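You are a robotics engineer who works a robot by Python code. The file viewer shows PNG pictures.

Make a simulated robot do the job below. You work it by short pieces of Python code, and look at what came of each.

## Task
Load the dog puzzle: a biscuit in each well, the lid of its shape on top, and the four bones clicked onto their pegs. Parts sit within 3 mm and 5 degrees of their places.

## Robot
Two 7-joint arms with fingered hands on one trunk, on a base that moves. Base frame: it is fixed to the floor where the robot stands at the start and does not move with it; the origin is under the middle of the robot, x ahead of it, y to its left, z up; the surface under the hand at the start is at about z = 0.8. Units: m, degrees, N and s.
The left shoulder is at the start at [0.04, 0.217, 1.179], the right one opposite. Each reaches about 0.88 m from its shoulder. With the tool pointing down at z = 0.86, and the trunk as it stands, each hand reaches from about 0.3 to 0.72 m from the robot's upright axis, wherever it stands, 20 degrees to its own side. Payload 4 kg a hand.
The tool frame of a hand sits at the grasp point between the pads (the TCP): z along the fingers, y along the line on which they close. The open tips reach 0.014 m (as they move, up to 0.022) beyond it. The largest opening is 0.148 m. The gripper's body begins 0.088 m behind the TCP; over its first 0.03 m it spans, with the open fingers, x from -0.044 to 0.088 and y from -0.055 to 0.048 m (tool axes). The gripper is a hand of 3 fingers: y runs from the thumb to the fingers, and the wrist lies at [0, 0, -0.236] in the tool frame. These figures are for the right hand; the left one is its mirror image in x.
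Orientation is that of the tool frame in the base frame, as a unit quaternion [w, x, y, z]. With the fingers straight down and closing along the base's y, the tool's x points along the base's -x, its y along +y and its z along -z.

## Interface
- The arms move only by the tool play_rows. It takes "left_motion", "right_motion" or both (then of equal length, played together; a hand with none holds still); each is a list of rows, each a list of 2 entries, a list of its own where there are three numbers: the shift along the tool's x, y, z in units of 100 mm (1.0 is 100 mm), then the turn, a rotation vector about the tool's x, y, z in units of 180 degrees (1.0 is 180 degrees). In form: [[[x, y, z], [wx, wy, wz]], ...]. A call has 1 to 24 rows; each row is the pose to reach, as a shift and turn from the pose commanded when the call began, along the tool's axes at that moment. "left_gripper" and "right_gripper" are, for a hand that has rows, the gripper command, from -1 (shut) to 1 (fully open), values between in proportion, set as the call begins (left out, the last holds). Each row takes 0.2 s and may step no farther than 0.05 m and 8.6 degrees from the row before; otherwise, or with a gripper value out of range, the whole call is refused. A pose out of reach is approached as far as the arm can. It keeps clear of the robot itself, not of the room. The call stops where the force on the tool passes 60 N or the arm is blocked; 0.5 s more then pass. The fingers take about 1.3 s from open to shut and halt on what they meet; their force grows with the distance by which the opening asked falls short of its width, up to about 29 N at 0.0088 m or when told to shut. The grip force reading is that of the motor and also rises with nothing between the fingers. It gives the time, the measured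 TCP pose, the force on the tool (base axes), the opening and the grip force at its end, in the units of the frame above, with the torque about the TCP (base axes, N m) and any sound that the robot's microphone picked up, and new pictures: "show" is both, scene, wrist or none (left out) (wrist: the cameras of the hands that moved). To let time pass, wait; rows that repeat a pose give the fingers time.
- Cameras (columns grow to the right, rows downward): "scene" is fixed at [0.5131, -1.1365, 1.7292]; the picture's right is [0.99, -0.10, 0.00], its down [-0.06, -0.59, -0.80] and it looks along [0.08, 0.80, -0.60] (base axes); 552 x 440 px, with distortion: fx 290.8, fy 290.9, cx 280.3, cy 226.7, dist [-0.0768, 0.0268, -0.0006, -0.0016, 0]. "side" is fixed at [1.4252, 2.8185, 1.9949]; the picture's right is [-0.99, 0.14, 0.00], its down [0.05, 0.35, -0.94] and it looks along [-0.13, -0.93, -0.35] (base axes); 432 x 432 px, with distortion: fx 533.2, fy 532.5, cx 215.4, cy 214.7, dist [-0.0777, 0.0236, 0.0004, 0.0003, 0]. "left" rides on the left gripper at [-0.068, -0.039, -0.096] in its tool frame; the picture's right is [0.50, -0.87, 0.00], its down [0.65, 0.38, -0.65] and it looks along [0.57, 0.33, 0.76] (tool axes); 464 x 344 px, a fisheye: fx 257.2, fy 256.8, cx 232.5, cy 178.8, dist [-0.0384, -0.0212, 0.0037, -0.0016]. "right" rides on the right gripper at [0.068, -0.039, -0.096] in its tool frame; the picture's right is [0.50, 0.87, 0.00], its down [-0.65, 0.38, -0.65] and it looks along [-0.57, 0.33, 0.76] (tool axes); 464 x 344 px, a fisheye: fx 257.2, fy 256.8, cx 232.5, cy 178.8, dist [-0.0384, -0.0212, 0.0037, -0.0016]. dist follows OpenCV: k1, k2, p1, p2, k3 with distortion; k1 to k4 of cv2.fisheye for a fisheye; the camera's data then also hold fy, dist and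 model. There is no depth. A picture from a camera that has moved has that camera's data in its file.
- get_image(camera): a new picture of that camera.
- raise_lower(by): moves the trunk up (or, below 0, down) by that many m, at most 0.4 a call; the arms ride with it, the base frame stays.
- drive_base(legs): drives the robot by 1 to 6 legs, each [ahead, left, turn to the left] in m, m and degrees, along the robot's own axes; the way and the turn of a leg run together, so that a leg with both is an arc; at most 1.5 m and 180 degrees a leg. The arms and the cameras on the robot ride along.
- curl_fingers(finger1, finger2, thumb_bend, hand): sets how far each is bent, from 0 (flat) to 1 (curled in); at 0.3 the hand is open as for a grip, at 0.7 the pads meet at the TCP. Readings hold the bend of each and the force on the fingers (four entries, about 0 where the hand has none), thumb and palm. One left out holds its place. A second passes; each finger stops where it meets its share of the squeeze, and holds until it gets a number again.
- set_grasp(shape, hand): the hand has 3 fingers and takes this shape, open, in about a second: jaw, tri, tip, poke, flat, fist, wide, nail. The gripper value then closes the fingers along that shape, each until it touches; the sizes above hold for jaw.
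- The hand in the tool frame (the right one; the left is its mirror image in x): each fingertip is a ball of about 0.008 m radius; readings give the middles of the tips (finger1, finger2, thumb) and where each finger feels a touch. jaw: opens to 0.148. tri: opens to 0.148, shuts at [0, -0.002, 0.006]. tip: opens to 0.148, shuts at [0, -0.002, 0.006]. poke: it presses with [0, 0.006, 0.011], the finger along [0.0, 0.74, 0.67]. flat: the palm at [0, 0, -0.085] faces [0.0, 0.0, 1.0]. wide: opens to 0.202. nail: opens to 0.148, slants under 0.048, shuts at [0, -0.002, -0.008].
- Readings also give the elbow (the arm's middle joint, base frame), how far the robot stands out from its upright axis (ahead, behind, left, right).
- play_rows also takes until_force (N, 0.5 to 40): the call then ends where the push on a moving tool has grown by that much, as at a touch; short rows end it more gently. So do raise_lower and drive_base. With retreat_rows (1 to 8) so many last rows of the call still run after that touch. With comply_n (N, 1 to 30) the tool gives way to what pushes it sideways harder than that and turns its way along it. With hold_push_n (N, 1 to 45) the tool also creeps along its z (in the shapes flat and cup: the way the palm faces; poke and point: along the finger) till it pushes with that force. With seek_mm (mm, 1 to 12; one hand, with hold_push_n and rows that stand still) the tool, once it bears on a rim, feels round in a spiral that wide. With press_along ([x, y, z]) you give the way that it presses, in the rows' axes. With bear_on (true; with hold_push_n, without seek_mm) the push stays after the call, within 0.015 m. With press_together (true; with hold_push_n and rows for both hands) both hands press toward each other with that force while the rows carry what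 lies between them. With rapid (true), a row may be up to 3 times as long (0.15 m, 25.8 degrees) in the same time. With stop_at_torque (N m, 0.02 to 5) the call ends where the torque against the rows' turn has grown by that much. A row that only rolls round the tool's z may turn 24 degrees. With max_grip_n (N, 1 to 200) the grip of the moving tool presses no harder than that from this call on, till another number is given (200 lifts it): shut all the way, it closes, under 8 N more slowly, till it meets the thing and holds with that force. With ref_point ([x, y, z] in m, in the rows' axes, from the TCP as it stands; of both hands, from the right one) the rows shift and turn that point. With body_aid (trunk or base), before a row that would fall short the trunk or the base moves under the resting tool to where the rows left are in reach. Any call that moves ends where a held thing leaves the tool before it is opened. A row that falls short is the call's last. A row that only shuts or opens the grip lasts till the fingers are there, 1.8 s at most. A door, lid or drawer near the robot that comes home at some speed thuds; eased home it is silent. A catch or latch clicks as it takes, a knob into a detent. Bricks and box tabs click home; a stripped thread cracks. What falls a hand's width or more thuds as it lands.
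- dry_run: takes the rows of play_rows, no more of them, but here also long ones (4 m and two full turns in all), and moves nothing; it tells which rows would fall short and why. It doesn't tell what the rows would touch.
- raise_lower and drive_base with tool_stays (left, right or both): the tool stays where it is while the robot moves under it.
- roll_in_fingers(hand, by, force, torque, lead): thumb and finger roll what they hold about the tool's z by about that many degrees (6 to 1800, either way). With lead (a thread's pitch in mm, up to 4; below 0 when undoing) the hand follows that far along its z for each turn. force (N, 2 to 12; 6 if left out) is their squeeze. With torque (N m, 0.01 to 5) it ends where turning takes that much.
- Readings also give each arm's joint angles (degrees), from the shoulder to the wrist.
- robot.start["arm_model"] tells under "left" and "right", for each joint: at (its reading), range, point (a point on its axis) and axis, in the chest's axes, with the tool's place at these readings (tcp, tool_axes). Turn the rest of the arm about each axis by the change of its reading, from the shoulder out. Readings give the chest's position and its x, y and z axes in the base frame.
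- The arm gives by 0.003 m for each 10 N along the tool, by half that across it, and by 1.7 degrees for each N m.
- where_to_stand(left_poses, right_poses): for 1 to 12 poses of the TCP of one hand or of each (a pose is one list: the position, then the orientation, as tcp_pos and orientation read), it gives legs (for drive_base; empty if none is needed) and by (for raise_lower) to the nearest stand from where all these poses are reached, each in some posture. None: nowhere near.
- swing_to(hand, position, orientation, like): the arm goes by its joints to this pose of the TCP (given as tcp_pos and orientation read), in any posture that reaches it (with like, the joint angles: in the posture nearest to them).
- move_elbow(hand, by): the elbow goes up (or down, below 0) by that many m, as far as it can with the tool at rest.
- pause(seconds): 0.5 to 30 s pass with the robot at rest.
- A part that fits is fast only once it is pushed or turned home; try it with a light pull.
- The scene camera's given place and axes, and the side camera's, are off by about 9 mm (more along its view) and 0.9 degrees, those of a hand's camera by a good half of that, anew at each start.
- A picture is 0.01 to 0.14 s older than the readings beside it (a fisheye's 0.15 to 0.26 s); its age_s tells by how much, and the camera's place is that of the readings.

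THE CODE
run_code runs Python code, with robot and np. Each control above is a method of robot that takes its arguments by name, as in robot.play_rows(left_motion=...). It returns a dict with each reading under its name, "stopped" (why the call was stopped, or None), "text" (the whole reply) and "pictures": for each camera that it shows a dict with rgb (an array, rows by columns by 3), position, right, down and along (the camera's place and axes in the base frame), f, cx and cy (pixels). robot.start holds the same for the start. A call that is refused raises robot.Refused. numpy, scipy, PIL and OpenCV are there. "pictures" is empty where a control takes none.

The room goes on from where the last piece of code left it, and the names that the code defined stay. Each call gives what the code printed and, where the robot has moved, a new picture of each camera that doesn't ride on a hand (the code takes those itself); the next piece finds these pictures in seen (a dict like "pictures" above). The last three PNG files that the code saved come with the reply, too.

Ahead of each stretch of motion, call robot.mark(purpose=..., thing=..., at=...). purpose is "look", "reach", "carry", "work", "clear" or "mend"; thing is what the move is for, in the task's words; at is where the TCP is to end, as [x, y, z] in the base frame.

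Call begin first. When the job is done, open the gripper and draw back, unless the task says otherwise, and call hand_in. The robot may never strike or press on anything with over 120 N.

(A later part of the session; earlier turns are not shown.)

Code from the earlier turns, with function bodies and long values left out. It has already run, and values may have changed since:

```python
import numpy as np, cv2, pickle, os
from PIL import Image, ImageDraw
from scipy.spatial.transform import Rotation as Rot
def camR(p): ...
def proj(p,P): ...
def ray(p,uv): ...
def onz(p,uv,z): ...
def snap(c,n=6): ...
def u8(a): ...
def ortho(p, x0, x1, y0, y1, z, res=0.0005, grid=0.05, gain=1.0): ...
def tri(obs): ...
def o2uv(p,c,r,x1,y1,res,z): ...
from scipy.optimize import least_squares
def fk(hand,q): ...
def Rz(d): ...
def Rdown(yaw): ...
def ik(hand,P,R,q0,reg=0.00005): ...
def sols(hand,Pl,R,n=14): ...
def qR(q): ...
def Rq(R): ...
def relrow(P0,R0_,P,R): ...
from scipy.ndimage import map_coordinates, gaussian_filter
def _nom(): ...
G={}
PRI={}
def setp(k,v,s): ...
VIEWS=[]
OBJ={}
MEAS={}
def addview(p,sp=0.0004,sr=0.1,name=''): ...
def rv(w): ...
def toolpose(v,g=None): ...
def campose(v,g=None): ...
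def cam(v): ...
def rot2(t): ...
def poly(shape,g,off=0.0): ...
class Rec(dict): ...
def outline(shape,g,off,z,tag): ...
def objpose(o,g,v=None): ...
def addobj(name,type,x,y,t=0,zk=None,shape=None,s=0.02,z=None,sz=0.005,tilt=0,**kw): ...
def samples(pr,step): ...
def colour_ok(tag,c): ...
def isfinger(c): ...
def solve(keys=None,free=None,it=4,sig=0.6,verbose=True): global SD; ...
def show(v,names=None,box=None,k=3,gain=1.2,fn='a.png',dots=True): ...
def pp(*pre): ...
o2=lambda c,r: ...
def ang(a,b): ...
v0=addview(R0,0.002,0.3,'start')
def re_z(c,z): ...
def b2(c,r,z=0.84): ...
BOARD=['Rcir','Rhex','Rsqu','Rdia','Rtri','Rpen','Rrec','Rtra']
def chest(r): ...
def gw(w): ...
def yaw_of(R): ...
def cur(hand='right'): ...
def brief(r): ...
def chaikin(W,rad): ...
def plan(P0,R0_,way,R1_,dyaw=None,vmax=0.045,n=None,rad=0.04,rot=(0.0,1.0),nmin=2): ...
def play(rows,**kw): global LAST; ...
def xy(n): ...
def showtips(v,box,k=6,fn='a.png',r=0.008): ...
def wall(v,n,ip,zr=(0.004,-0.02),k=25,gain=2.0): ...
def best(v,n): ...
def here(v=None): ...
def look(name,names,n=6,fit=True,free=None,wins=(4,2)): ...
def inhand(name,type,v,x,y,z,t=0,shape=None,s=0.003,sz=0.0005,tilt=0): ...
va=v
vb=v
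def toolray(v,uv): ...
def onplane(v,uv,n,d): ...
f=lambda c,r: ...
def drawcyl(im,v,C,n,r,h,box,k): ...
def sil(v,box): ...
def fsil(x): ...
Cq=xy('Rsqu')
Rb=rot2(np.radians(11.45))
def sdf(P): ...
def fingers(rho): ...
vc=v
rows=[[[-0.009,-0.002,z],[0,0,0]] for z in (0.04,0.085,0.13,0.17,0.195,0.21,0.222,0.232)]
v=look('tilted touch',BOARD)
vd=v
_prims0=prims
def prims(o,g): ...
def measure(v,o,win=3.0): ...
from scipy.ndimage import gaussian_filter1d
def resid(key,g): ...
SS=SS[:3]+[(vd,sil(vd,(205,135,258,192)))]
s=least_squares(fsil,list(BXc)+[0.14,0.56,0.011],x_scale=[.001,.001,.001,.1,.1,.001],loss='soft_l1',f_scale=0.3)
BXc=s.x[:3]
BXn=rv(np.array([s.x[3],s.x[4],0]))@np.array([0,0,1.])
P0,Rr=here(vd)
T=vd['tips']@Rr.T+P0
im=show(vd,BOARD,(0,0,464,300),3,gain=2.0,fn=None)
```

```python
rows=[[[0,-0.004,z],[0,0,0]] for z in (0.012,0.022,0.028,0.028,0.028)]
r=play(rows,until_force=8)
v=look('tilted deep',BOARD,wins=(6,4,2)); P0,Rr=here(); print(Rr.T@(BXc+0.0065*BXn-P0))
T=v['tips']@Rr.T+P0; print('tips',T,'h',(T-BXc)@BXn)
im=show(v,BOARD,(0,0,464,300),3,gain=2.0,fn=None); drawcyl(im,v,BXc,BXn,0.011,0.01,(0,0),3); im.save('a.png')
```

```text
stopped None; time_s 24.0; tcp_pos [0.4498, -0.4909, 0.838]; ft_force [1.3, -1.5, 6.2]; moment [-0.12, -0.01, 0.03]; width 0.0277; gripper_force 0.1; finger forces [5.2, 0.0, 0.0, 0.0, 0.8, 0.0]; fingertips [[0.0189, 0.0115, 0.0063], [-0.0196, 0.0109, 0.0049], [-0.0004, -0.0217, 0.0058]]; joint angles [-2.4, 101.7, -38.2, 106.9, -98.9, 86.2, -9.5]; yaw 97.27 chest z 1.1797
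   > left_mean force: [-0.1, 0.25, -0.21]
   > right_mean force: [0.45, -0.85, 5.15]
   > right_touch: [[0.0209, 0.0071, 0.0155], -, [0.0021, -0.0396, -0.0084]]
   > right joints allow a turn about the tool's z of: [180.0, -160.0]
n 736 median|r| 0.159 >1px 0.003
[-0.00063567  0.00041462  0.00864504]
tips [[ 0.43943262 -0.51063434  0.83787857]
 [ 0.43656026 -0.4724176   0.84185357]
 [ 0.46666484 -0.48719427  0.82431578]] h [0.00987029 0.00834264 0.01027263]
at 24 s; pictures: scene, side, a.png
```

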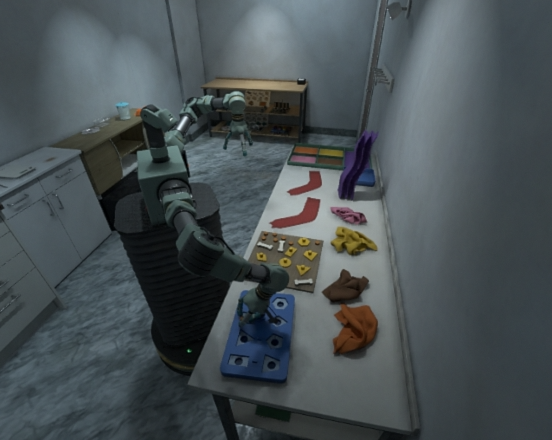

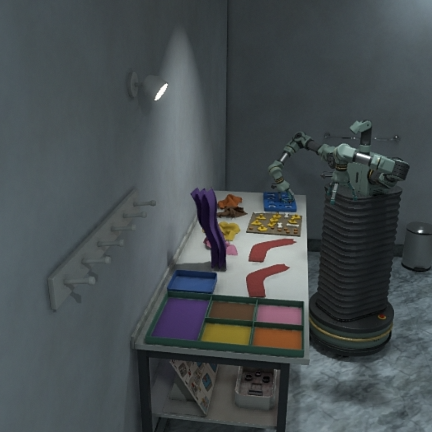

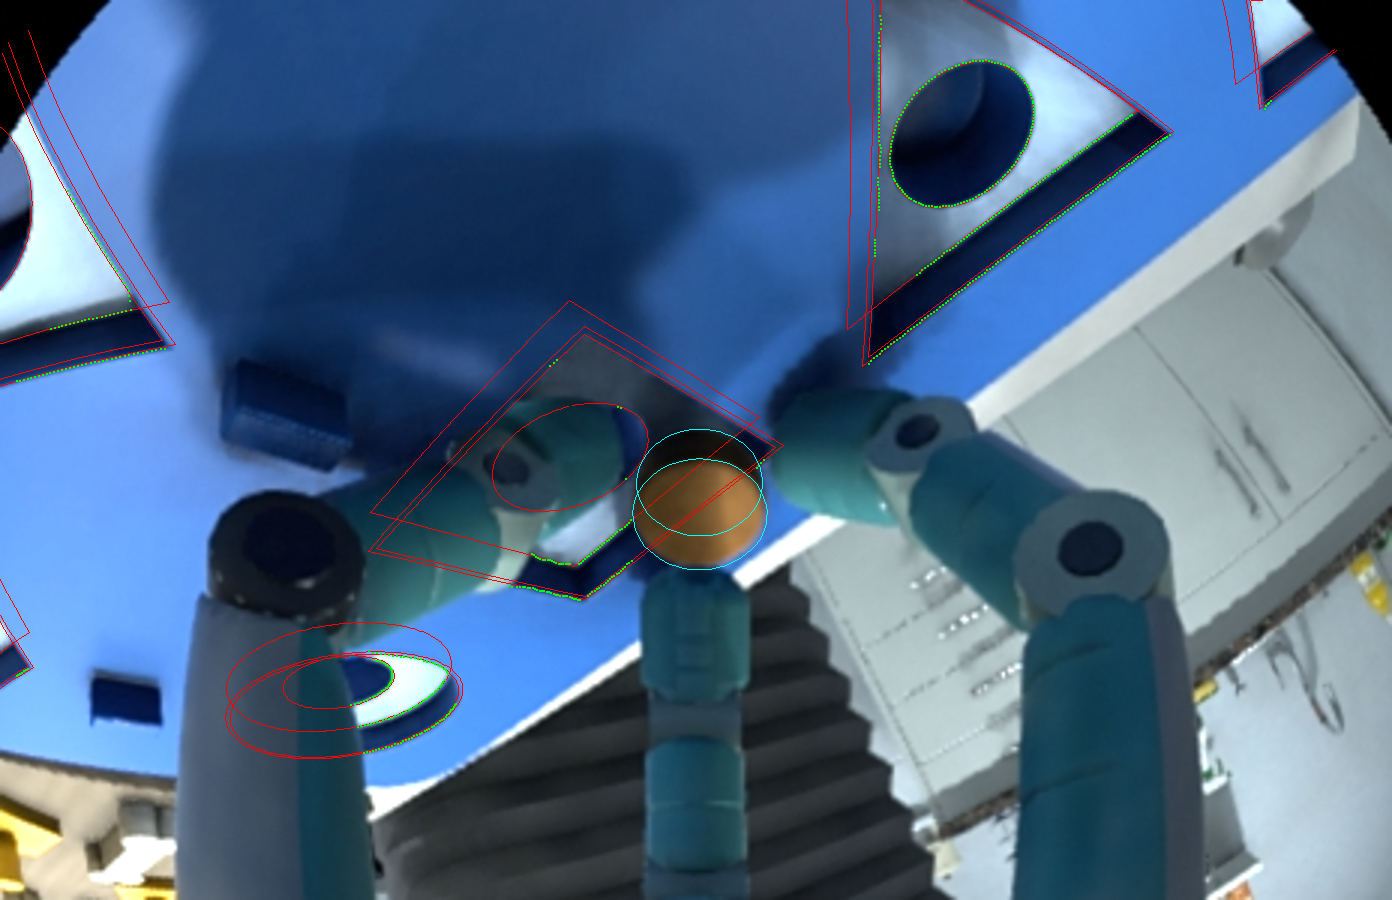

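```python
ve=v
r=play([[[0,0,-0.006],[0,0,0]]]*3,right_gripper=gw(0.018),max_grip_n=4)
v=look('tilted grip',BOARD,wins=(6,4,2)); vf=v; P0,Rr=here(); print(Rr.T@(BXc+0.0065*BXn-P0))
im=show(v,['Rsqu'],(160,100,310,230),9,gain=2.2,fn=None); drawcyl(im,v,BXc,BXn,0.011,0.01,(160,100),9); im.save('a.png')
```

```text
stopped None; time_s 25.0; tcp_pos [0.4497, -0.4915, 0.8384]; ft_force [0.0, -1.7, 4.8]; moment [-0.05, 0.07, 0.02]; width 0.0238; gripper_force 4.2; finger forces [5.5, 1.8, 0.0, 0.0, 1.7, 0.0]; fingertips [[0.0148, 0.0116, 0.0051], [-0.0136, 0.0078, 0.0055], [-0.0003, -0.0176, 0.005]]; joint angles [-2.5, 101.7, -38.2, 106.9, -98.9, 86.2, -9.5]; yaw 97.11 chest z 1.1797
   > left_mean force: [-0.01, 0.2, 0.13]
   > right_mean force: [0.08, -1.43, 3.91]
   > right_touch: [[0.0141, 0.0061, 0.0121], [-0.0076, 0.0043, 0.0059], [-0.0002, -0.0112, 0.0046]]
   > right joints allow a turn about the tool's z of: [180.0, -160.0]
n 692 median|r| 0.153 >1px 0.007
[-8.24071098e-04  7.13757300e-05  7.94316954e-03]
at 25 s; pictures: scene, side, a.png
```

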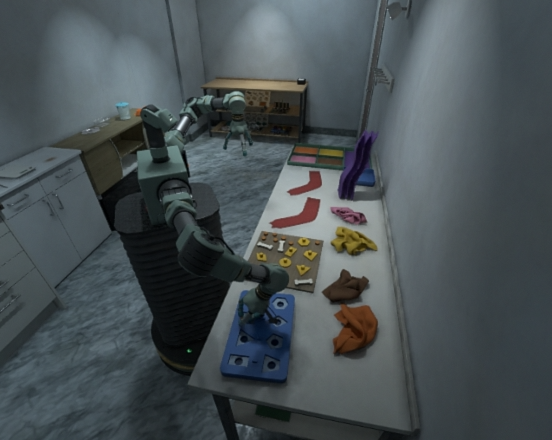

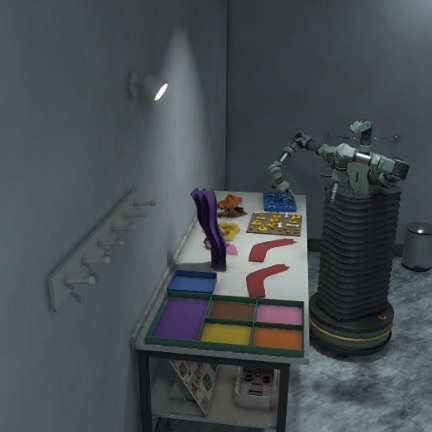

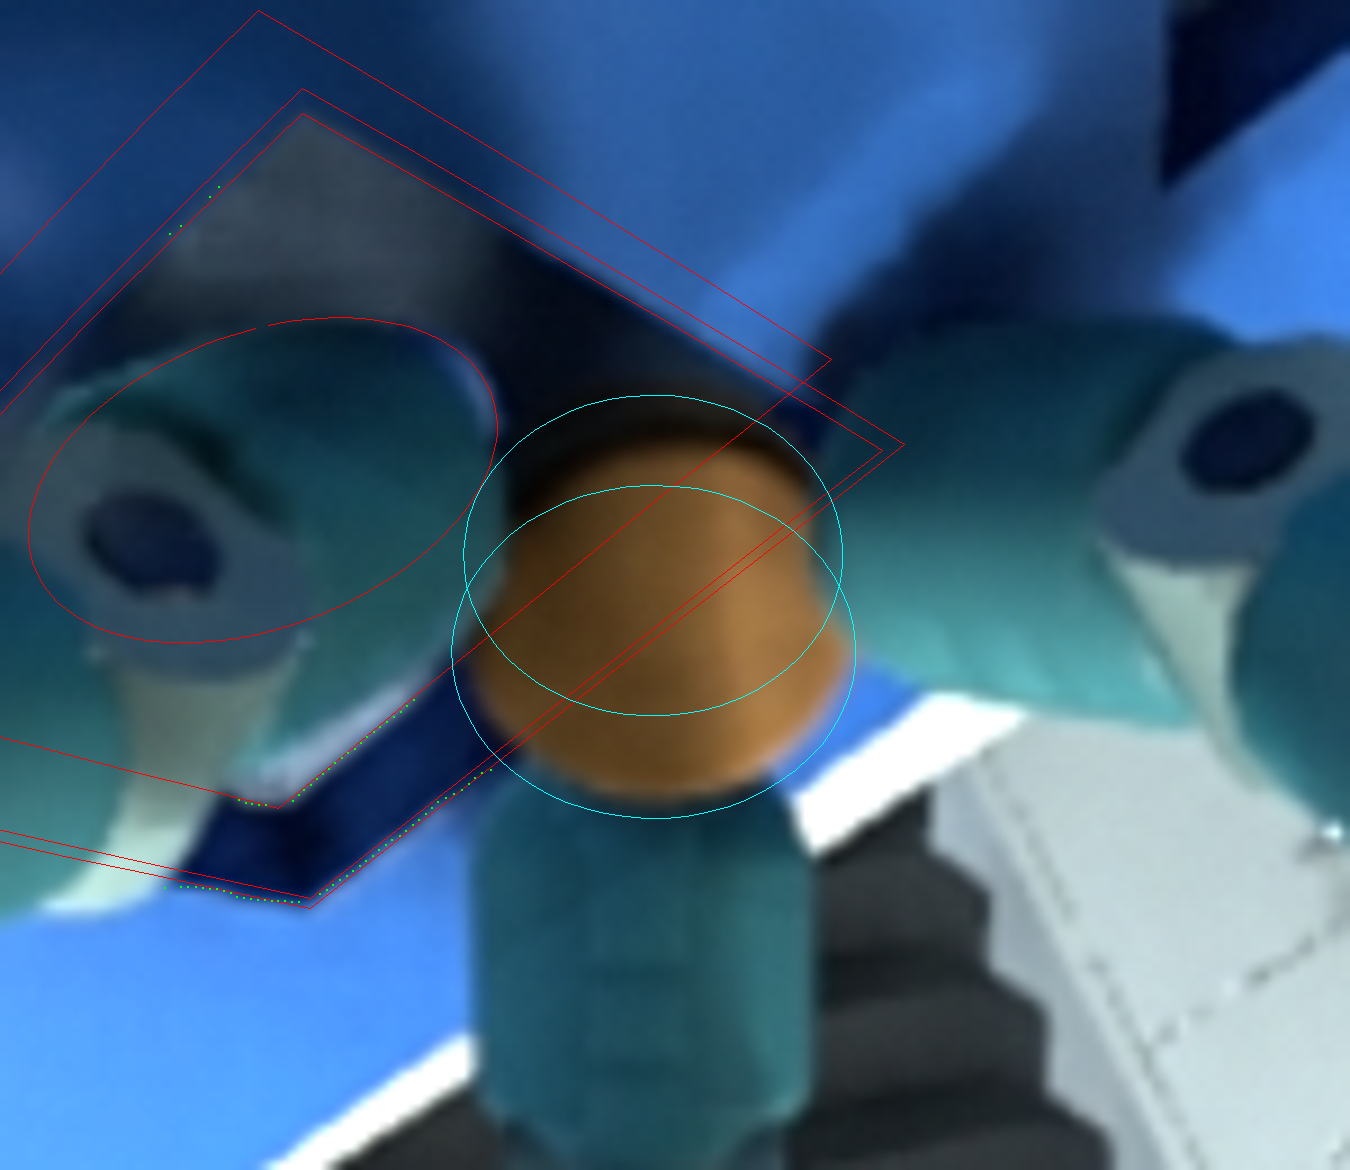

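```python
P0,Rr=here(vf)
cb=np.array([0,0,0.005+0.009])      # biscuit's bottom centre in the tool frame
c0_=P0+Rr@cb; print(c0_,Rb@(c0_[:2]-Cq))
wv=Rot.from_matrix(Rdown(96)@Rr.T).as_rotvec(); print(np.degrees(wv))
out_=np.r_[Rb.T@[-1,0],0]
rows=[]
for wq,dx,dz in [(0.04,0.002,0.0030),(0.18,0.005,0.0052),(0.42,0.007,0.0062),(0.68,0.008,0.0064),(0.9,0.008,0.0062),(1,0.008,0.006),(1,0.008,0.006)]:
    R=rv(wv*wq)@Rr; P=c0_+out_*dx+[0,0,dz]-R@cb
    print((vf['tips']@R.T+P)[:,2].round(4))
    rows.append(relrow(P0,Rr,P,R))
r=play(rows)
v=look('levelled',BOARD,wins=(6,4,2)); vh=v; print(here())
im=show(v,['Rsqu'],(130,80,340,250),7,gain=2.0)
```

```text
[ 0.44322777 -0.4904706   0.82673864] [-0.01921112 -0.01154867]
[ -1.45133792 -28.33806707  -1.12217343]
[0.8418 0.8418 0.8298]
[0.8437 0.8437 0.8334]
[0.844  0.8439 0.8367]
[0.8434 0.8431 0.8393]
[0.8423 0.8419 0.8411]
[0.8416 0.8412 0.8417]
[0.8416 0.8412 0.8417]
stopped None; time_s 26.9; tcp_pos [0.434, -0.4877, 0.8465]; ft_force [0.2, -0.2, 1.0]; moment [-0.03, 0.01, -0.02]; width 0.0212; gripper_force 2.6; finger forces [2.4, 1.3, 0.1, 0.1, 1.6, 0.0]; fingertips [[0.015, 0.0105, 0.0051], [-0.0136, 0.0078, 0.0055], [-0.0002, -0.0176, 0.0051]]; joint angles [15.3, 117.4, -71.0, 130.2, -113.9, 37.7, 29.1]; yaw 95.91 chest z 1.1797
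   > right_touch: [[0.0101, 0.0065, 0.0081], [-0.008, 0.0038, 0.0056], [0.0009, -0.0118, 0.0059]]
   > right joints allow a turn about the tool's z of: [160.0, -270.0]
n 683 median|r| 0.195 >1px 0.007
(array([ 0.43498211, -0.48806988,  0.8460296 ]), array([[ 1.03137249e-01, -9.94656086e-01,  4.68820711e-03],
       [-9.94666722e-01, -1.03131769e-01,  1.39679113e-03],
       [-9.05823704e-04, -4.80726479e-03, -9.99988035e-01]]))
at 27 s; pictures: scene, side, a.png
```

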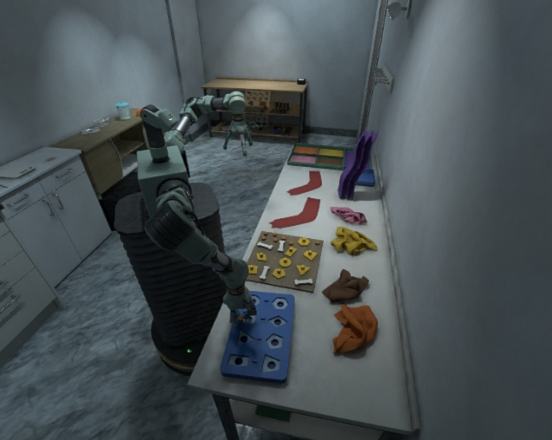

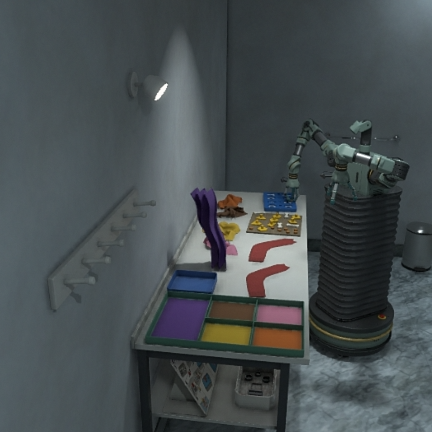

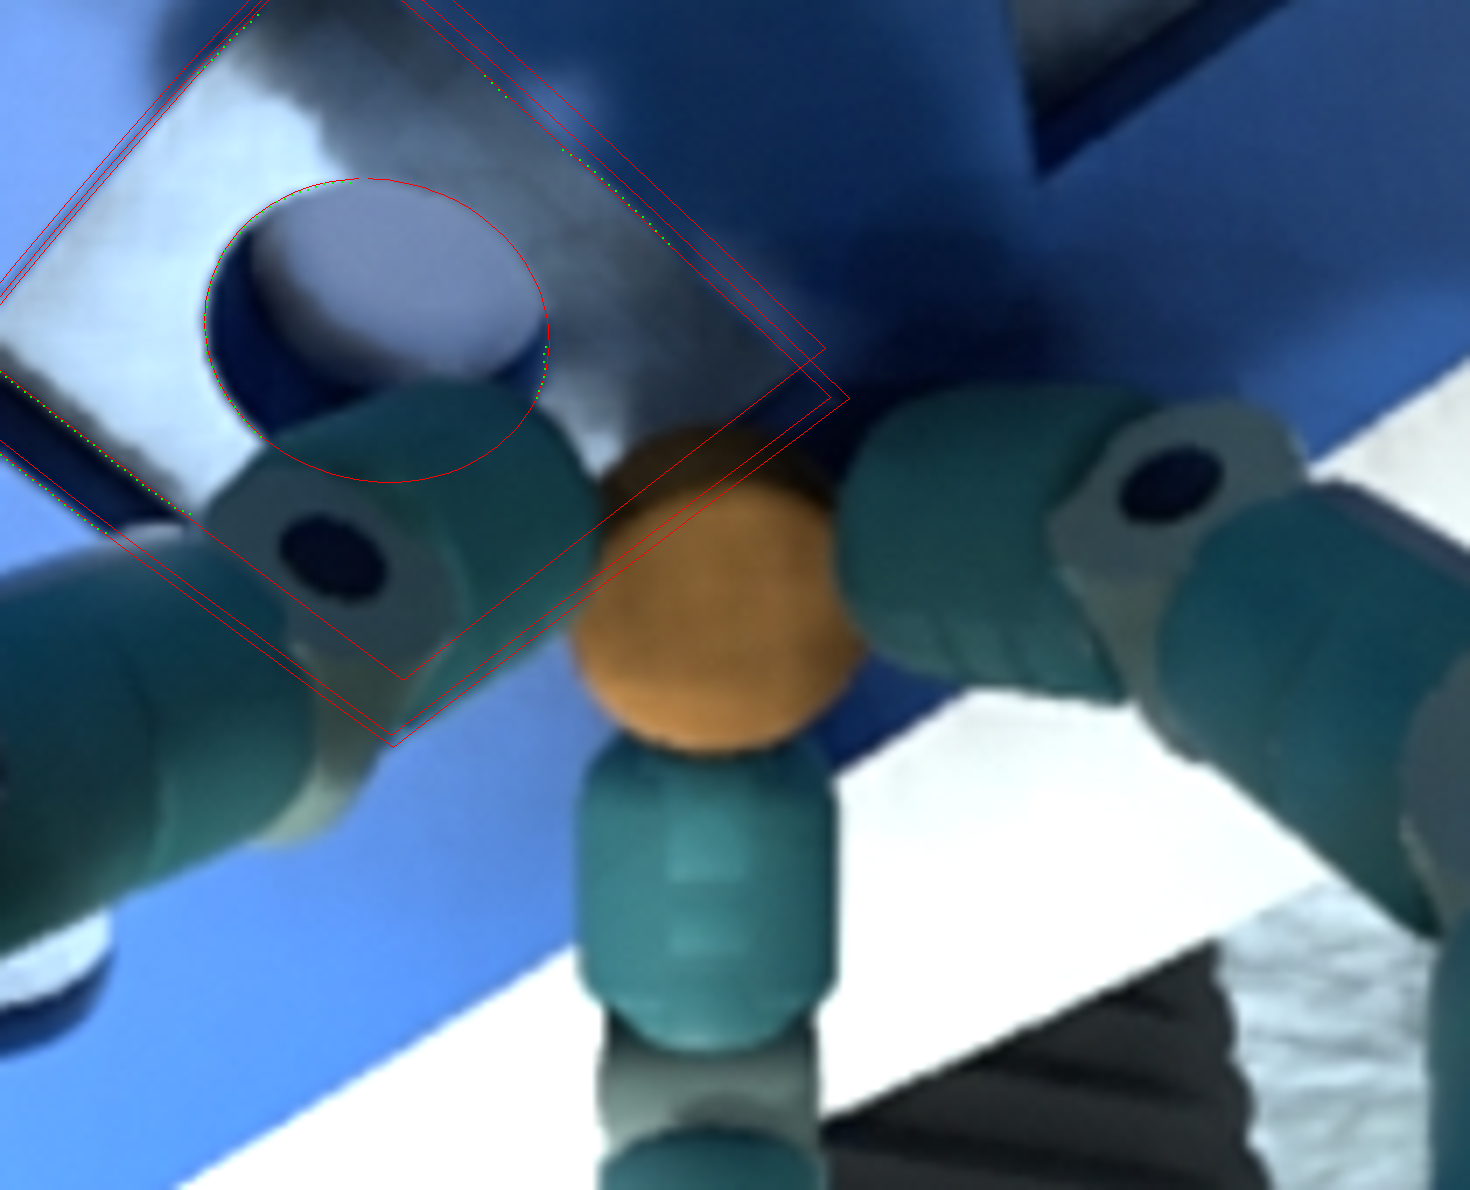

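```python
o=inhand('H1','bis',vh,0,0,-0.0052,s=0.002,sz=0.0008,tilt=10)
for win in (6,4,2):
    measure(vh,o,win); solve([(vh['id'],'H1')],free=lambda u:u.startswith('H1'))
pp('H1','bis')
Po,Ro=objpose(o,G,vh); print(Po,Ro[:,2],Po-0.005*Ro[:,2]-here(vh)[0])
im=show(vh,['H1'],(180,120,290,210),10,gain=2.0,fn=None); drawcyl(im,vh,Po-0.01*Ro[:,2],Ro[:,2],0.011,0.01,(180,120),10); im.save('a.png')
```

```text
n 54 median|r| 0.107 >1px 0.0
n 53 median|r| 0.092 >1px 0.0
n 53 median|r| 0.088 >1px 0.0
bis_r=10.60(0.00)  H1.x=-1.36(0.44)  H1.y=-0.60(0.25)  H1.t=0.00(0.06)  H1.z=-5.35(0.61)  H1.rx=-3.97(1.07)  H1.ry=-11.57(1.41)  
[ 0.43574852 -0.48935572  0.84068275] [-0.05234174 -0.20774585  0.97678145] [ 0.00102812 -0.00024711 -0.01023076]
at 27 s; pictures: a.png
```

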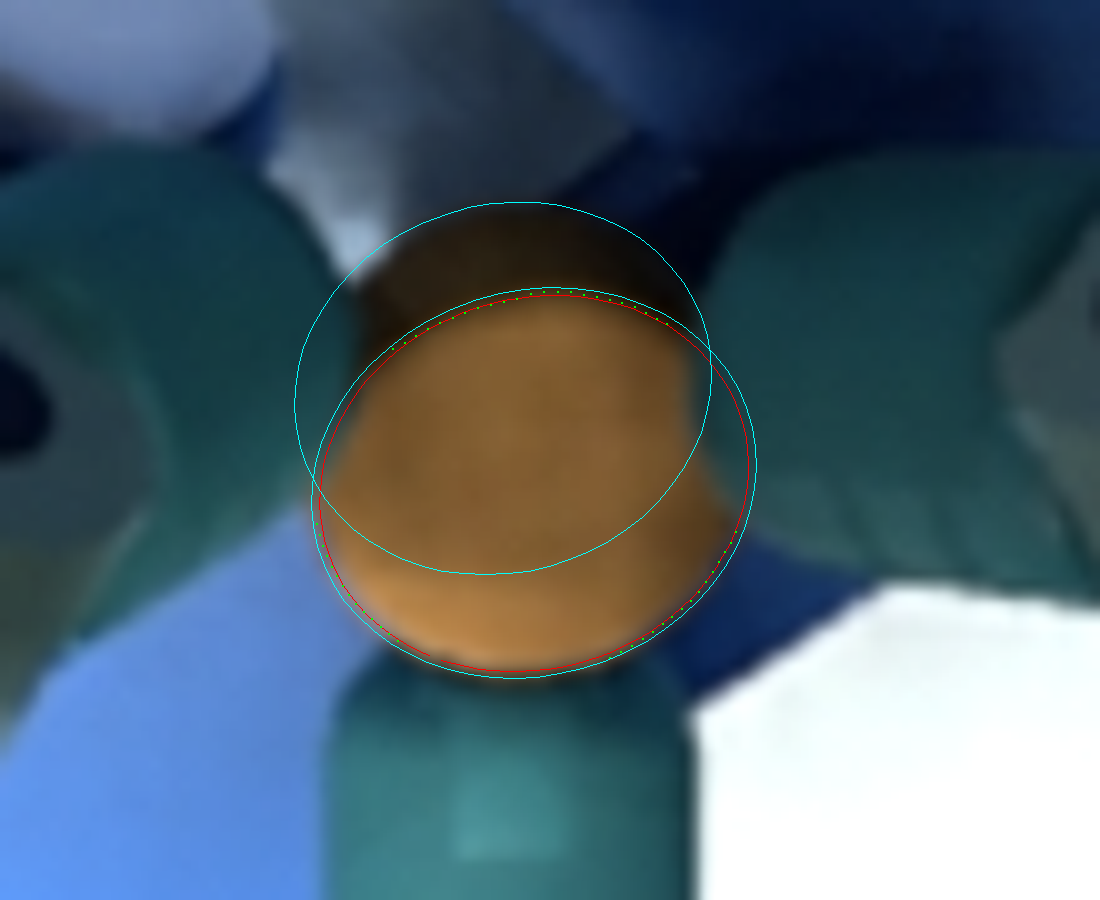

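```python
P0,Rr=here(vh); nB=Ro[:,2]; cB=Rr.T@(Po-0.005*nB-P0)
wl=np.cross(nB,[0,0,1.]); wl=wl/np.linalg.norm(wl)*np.radians(9)
R1_=rv(wl)@Rr; C0=P0+Rr@cB; C1=np.r_[xy('Rsqu'),0.8318]
rows=[]
for u,dz in [(0.15,0.0005),(0.5,0.0015),(0.85,0.0015),(1,0.001),(1,0),(1,0)]:
    R=rv(wl*u)@Rr; C=C0+(C1-C0)*u+[0,0,dz]; rows.append(relrow(P0,Rr,C-R@cB,R))
robot.mark(purpose='mend',thing='biscuit',at=[float(x) for x in C1-R1_@cB])
r=play(rows)
v=look('over squ',BOARD,wins=(6,4,2)); vi=v
o=inhand('H2','bis',v,G['H1.x'],G['H1.y'],G['H1.z'],s=0.002,sz=0.0008,tilt=10); G['H2.rx']=G['H1.rx']; G['H2.ry']=G['H1.ry']
for win in (4,2):
    measure(v,o,win); solve([(v['id'],'H2')],free=lambda u:u.startswith('H2'))
pp('H2'); Po,Ro=objpose(o,G,v); print('centre - well',Po-0.005*Ro[:,2]-C1,Ro[:,2])
im=show(v,['Rsqu','H2'],(130,80,340,250),7,gain=2.0)
```

```text
stopped stopped in row 5 (right hand): the held thing left the tool; the commanded pose is now the measured one; time_s 28.2; tcp_pos [0.4568, -0.4817, 0.8437]; ft_force [0.0, -0.2, -1.3]; moment [-0.02, 0.02, 0.0]; width 0.0171; gripper_force 3.6; finger forces [0.0, 0.0, 0.0, 0.0, 0.0, 0.1]; fingertips [[0.0111, 0.0062, 0.0034], [-0.011, 0.0052, 0.0034], [-0.0007, -0.0151, 0.0051]]; joint angles [10.9, 112.3, -59.2, 130.7, -123.5, 54.6, 34.0]; yaw 96.01 chest z 1.1804
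   > right joints allow a turn about the tool's z of: [150.0, -280.0]
   > stopped in row 5 (right hand): the held thing left the tool; the commanded pose is now the measured one
n 1057 median|r| 0.194 >1px 0.022
Traceback (most recent call last):
  File "code37", line 13, in <module>
    measure(v,o,win); solve([(v['id'],'H2')],free=lambda u:u.startswith('H2'))
                      ~~~~~^^^^^^^^^^^^^^^^^^^^^^^^^^^^^^^^^^^^^^^^^^^^^^^^^^^
  File "code9", line 174, in solve
    al=np.concatenate(al)
ValueError: need at least one array to concatenate
at 28 s; pictures: scene, side
```

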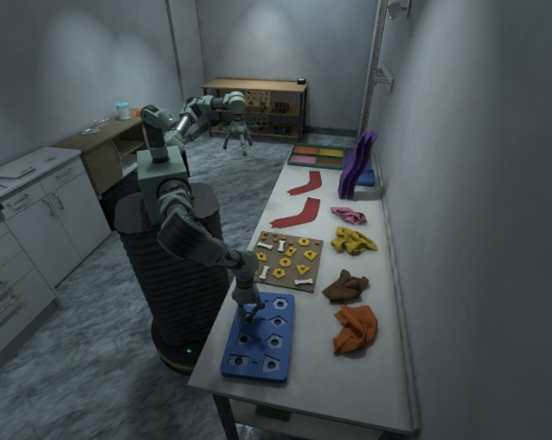

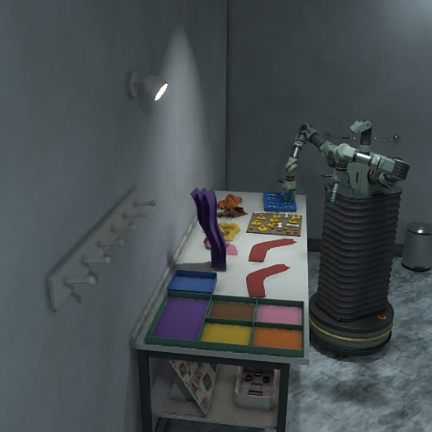

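```python
im=show(vi,['Rsqu'],(130,60,340,230),7,gain=2.2,dots=False)
print(here(vi))
```

```text
(array([ 0.45888097, -0.48231269,  0.84392267]), array([[ 0.10564055, -0.99393501, -0.03054934],
       [-0.98699397, -0.10106027, -0.1250189 ],
       [ 0.12117334,  0.04335908, -0.99168393]]))
at 28 s; pictures: a.png
```

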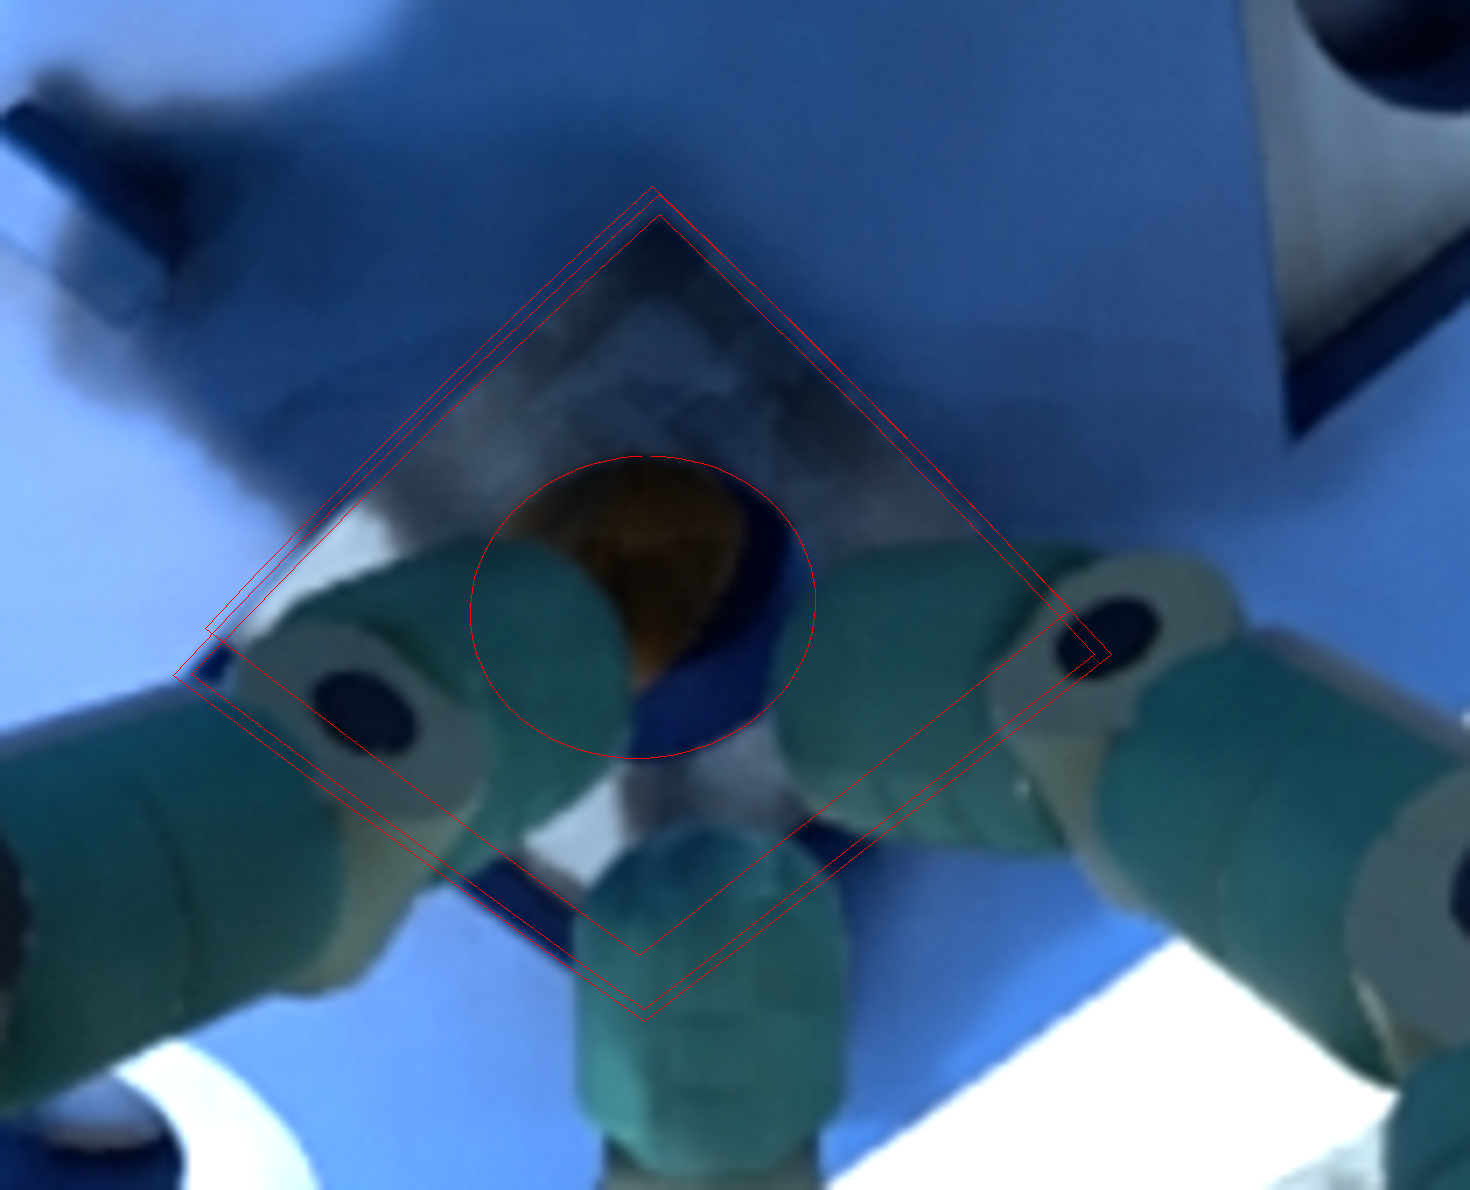

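```python
OBJ.pop('H2')
P0,Rr=cur()
tgt=[0.470,-0.497,0.885]
robot.mark(purpose='clear',thing='biscuit',at=tgt)
rows=plan(P0,Rr,[[P0[0],P0[1],0.865],tgt],Rdown(96),n=4); rows.append(rows[-1])
r=play(rows,right_gripper=gw(0.034))
v=look('after squ',BOARD,wins=(6,4,2)); vj=v
im=show(v,['Rsqu'],(170,50,310,170),10,gain=2.2,dots=False)
show(v,BOARD,gain=1.5,fn='b.png')
```

```text
stopped None; time_s 29.6; tcp_pos [0.4707, -0.4978, 0.8848]; ft_force [-0.1, -0.1, -0.1]; moment [-0.02, -0.02, 0.01]; width 0.0337; gripper_force 0.1; finger forces [0.1, 0.1, 0.1, 0.0, 0.1, 0.0]; fingertips [[0.0222, 0.0127, 0.0057], [-0.0221, 0.0132, 0.0058], [0.0004, -0.0247, 0.0062]]; joint angles [16.5, 119.9, -62.9, 125.2, -98.1, 45.3, 12.4]; yaw 96.00 chest z 1.1804
   > right joints allow a turn about the tool's z of: [160.0, -180.0]
n 1506 median|r| 0.138 >1px 0.009
at 30 s; pictures: scene, side, a.png, b.png
```

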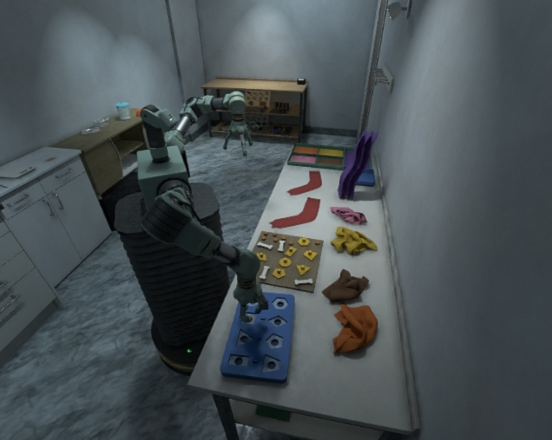

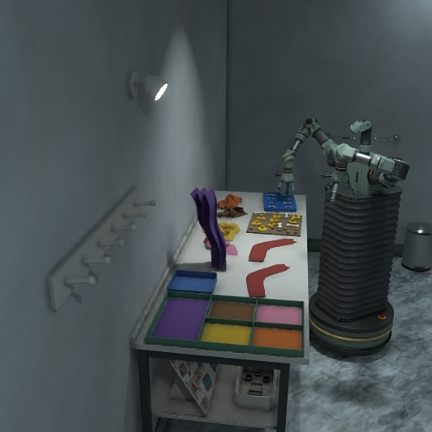

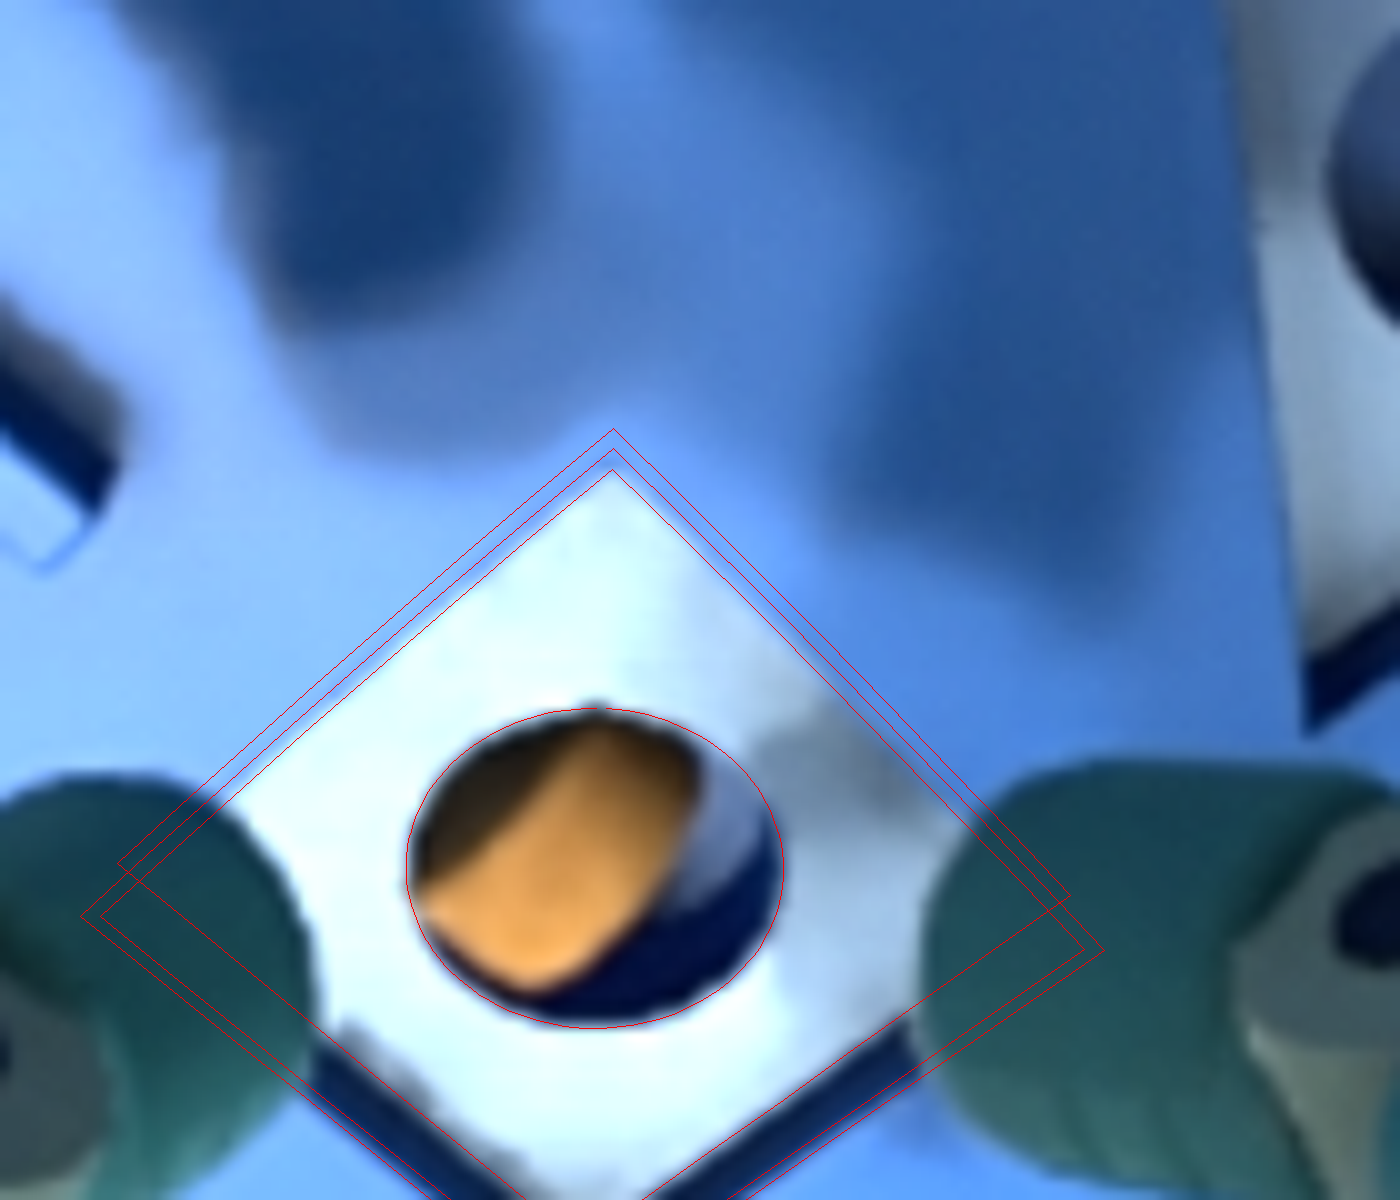

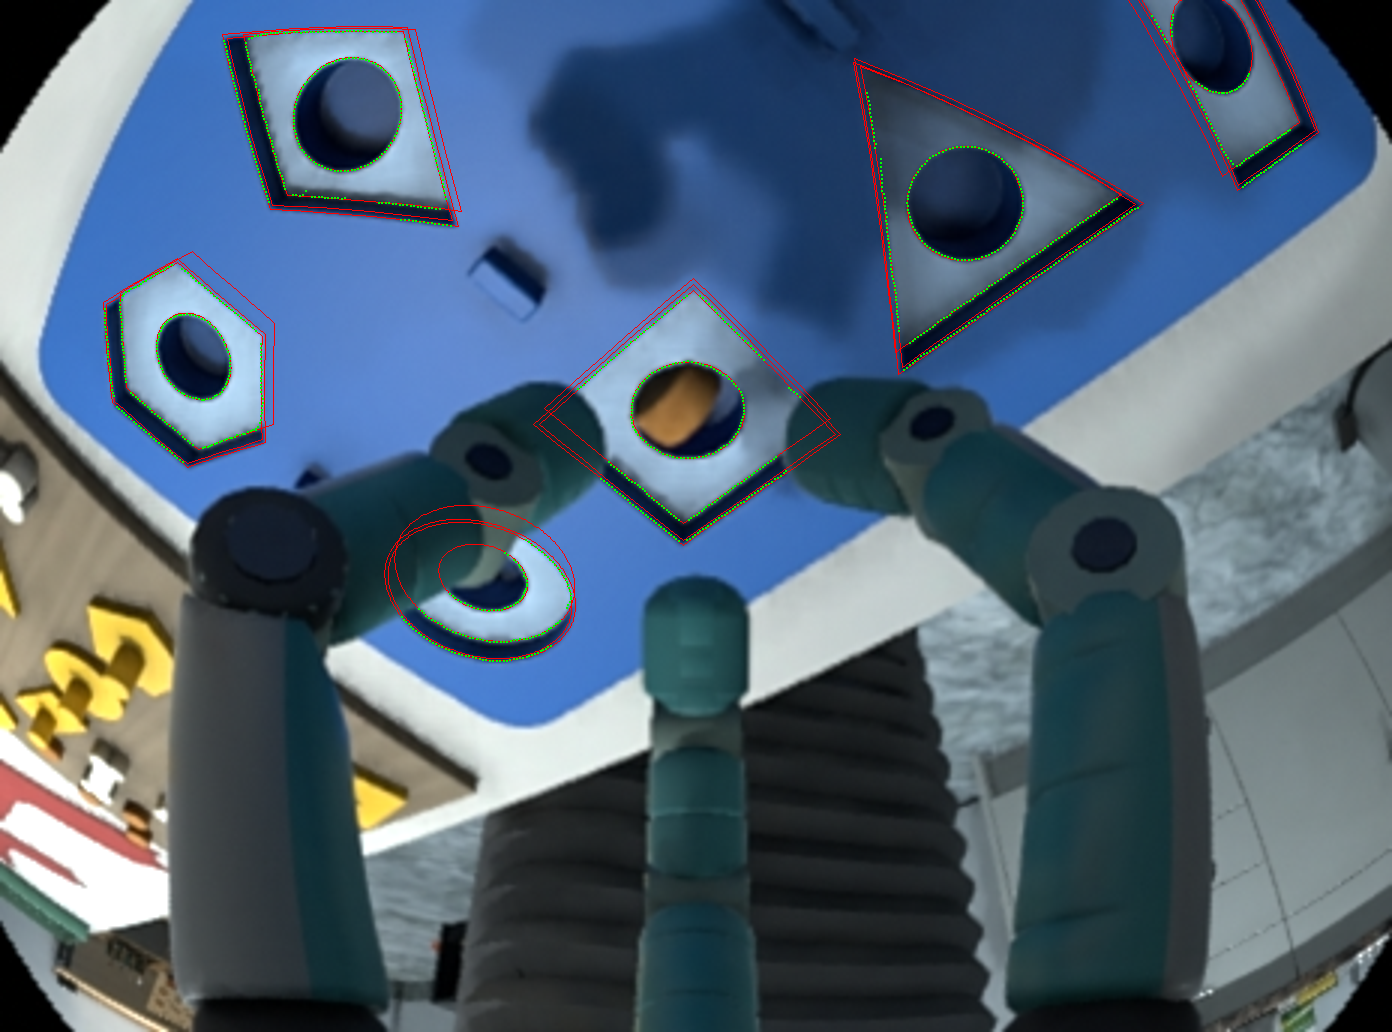

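```python
solve(); pp('z_','rec_d','well','cham','m','Rsqu')
ZB=G['z_board']; ZF=ZB-G['rec_d']; Cq=xy('Rsqu')
ims=[]
for n,box in [('Rdia',(85,5,150,70)),('Rtri',(290,35,355,100))]:
    im=show(vj,[],box,10,gain=2.0,fn=None)
    for D_,col in [(0.014,(255,0,0)),(0.016,(0,255,0)),(0.018,(255,255,0)),(0.020,(255,0,255))]:
        an=np.linspace(0,2*np.pi,80); X=np.c_[xy(n)+G['well_r']*np.stack([np.cos(an),np.sin(an)],1),np.full(80,ZF-D_)]
        ImageDraw.Draw(im).line([tuple(x) for x in (proj(cam(vj),X)-np.array(box[:2])+0.5)*10-0.5],fill=col)
    ims.append(np.array(im))
Image.fromarray(np.hstack(ims)).save('a.png')
S2=snap('scene',16)
Image.fromarray(u8(S2['rgb']*1.8)).crop((230,300,280,345)).resize((1000,900),Image.BICUBIC).save('c.png')
ims=[]
for dz,xo in [(-0.003,0.002),(-0.005,0.002),(-0.007,0.002)]:
    box=(205,112,255,162); im=show(vj,[],box,10,gain=2.0,fn=None); a_=np.radians(-14); n=np.array([np.cos(a_),np.sin(a_),0.0])
    drawcyl(im,vj,np.r_[Cq,ZF+dz]+n*(xo-0.005),n,0.011,0.01,box,10); ims.append(np.array(im))
Image.fromarray(np.hstack(ims)).save('b.png')
```

```text
n 16621 median|r| 0.112 >1px 0.013
m0=1.38(0.33)  m3=-0.08(0.05)  m1=-1.11(0.32)  m4=0.18(0.05)  m2=3.78(0.38)  m5=0.06(0.13)  rec_d=7.17(0.04)  well_r=13.40(0.04)  z_lid=817.32(0.33)  z_bis=821.26(0.31)  z_bone=823.88(0.33)  z_board=827.79(0.37)  Rsqu.x=463.91(0.35)  Rsqu.y=-483.67(0.36)  Rsqu.t=-56.45(0.14)  cham=1.01(0.04)
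at 30 s; pictures: a.png, c.png, b.png
```

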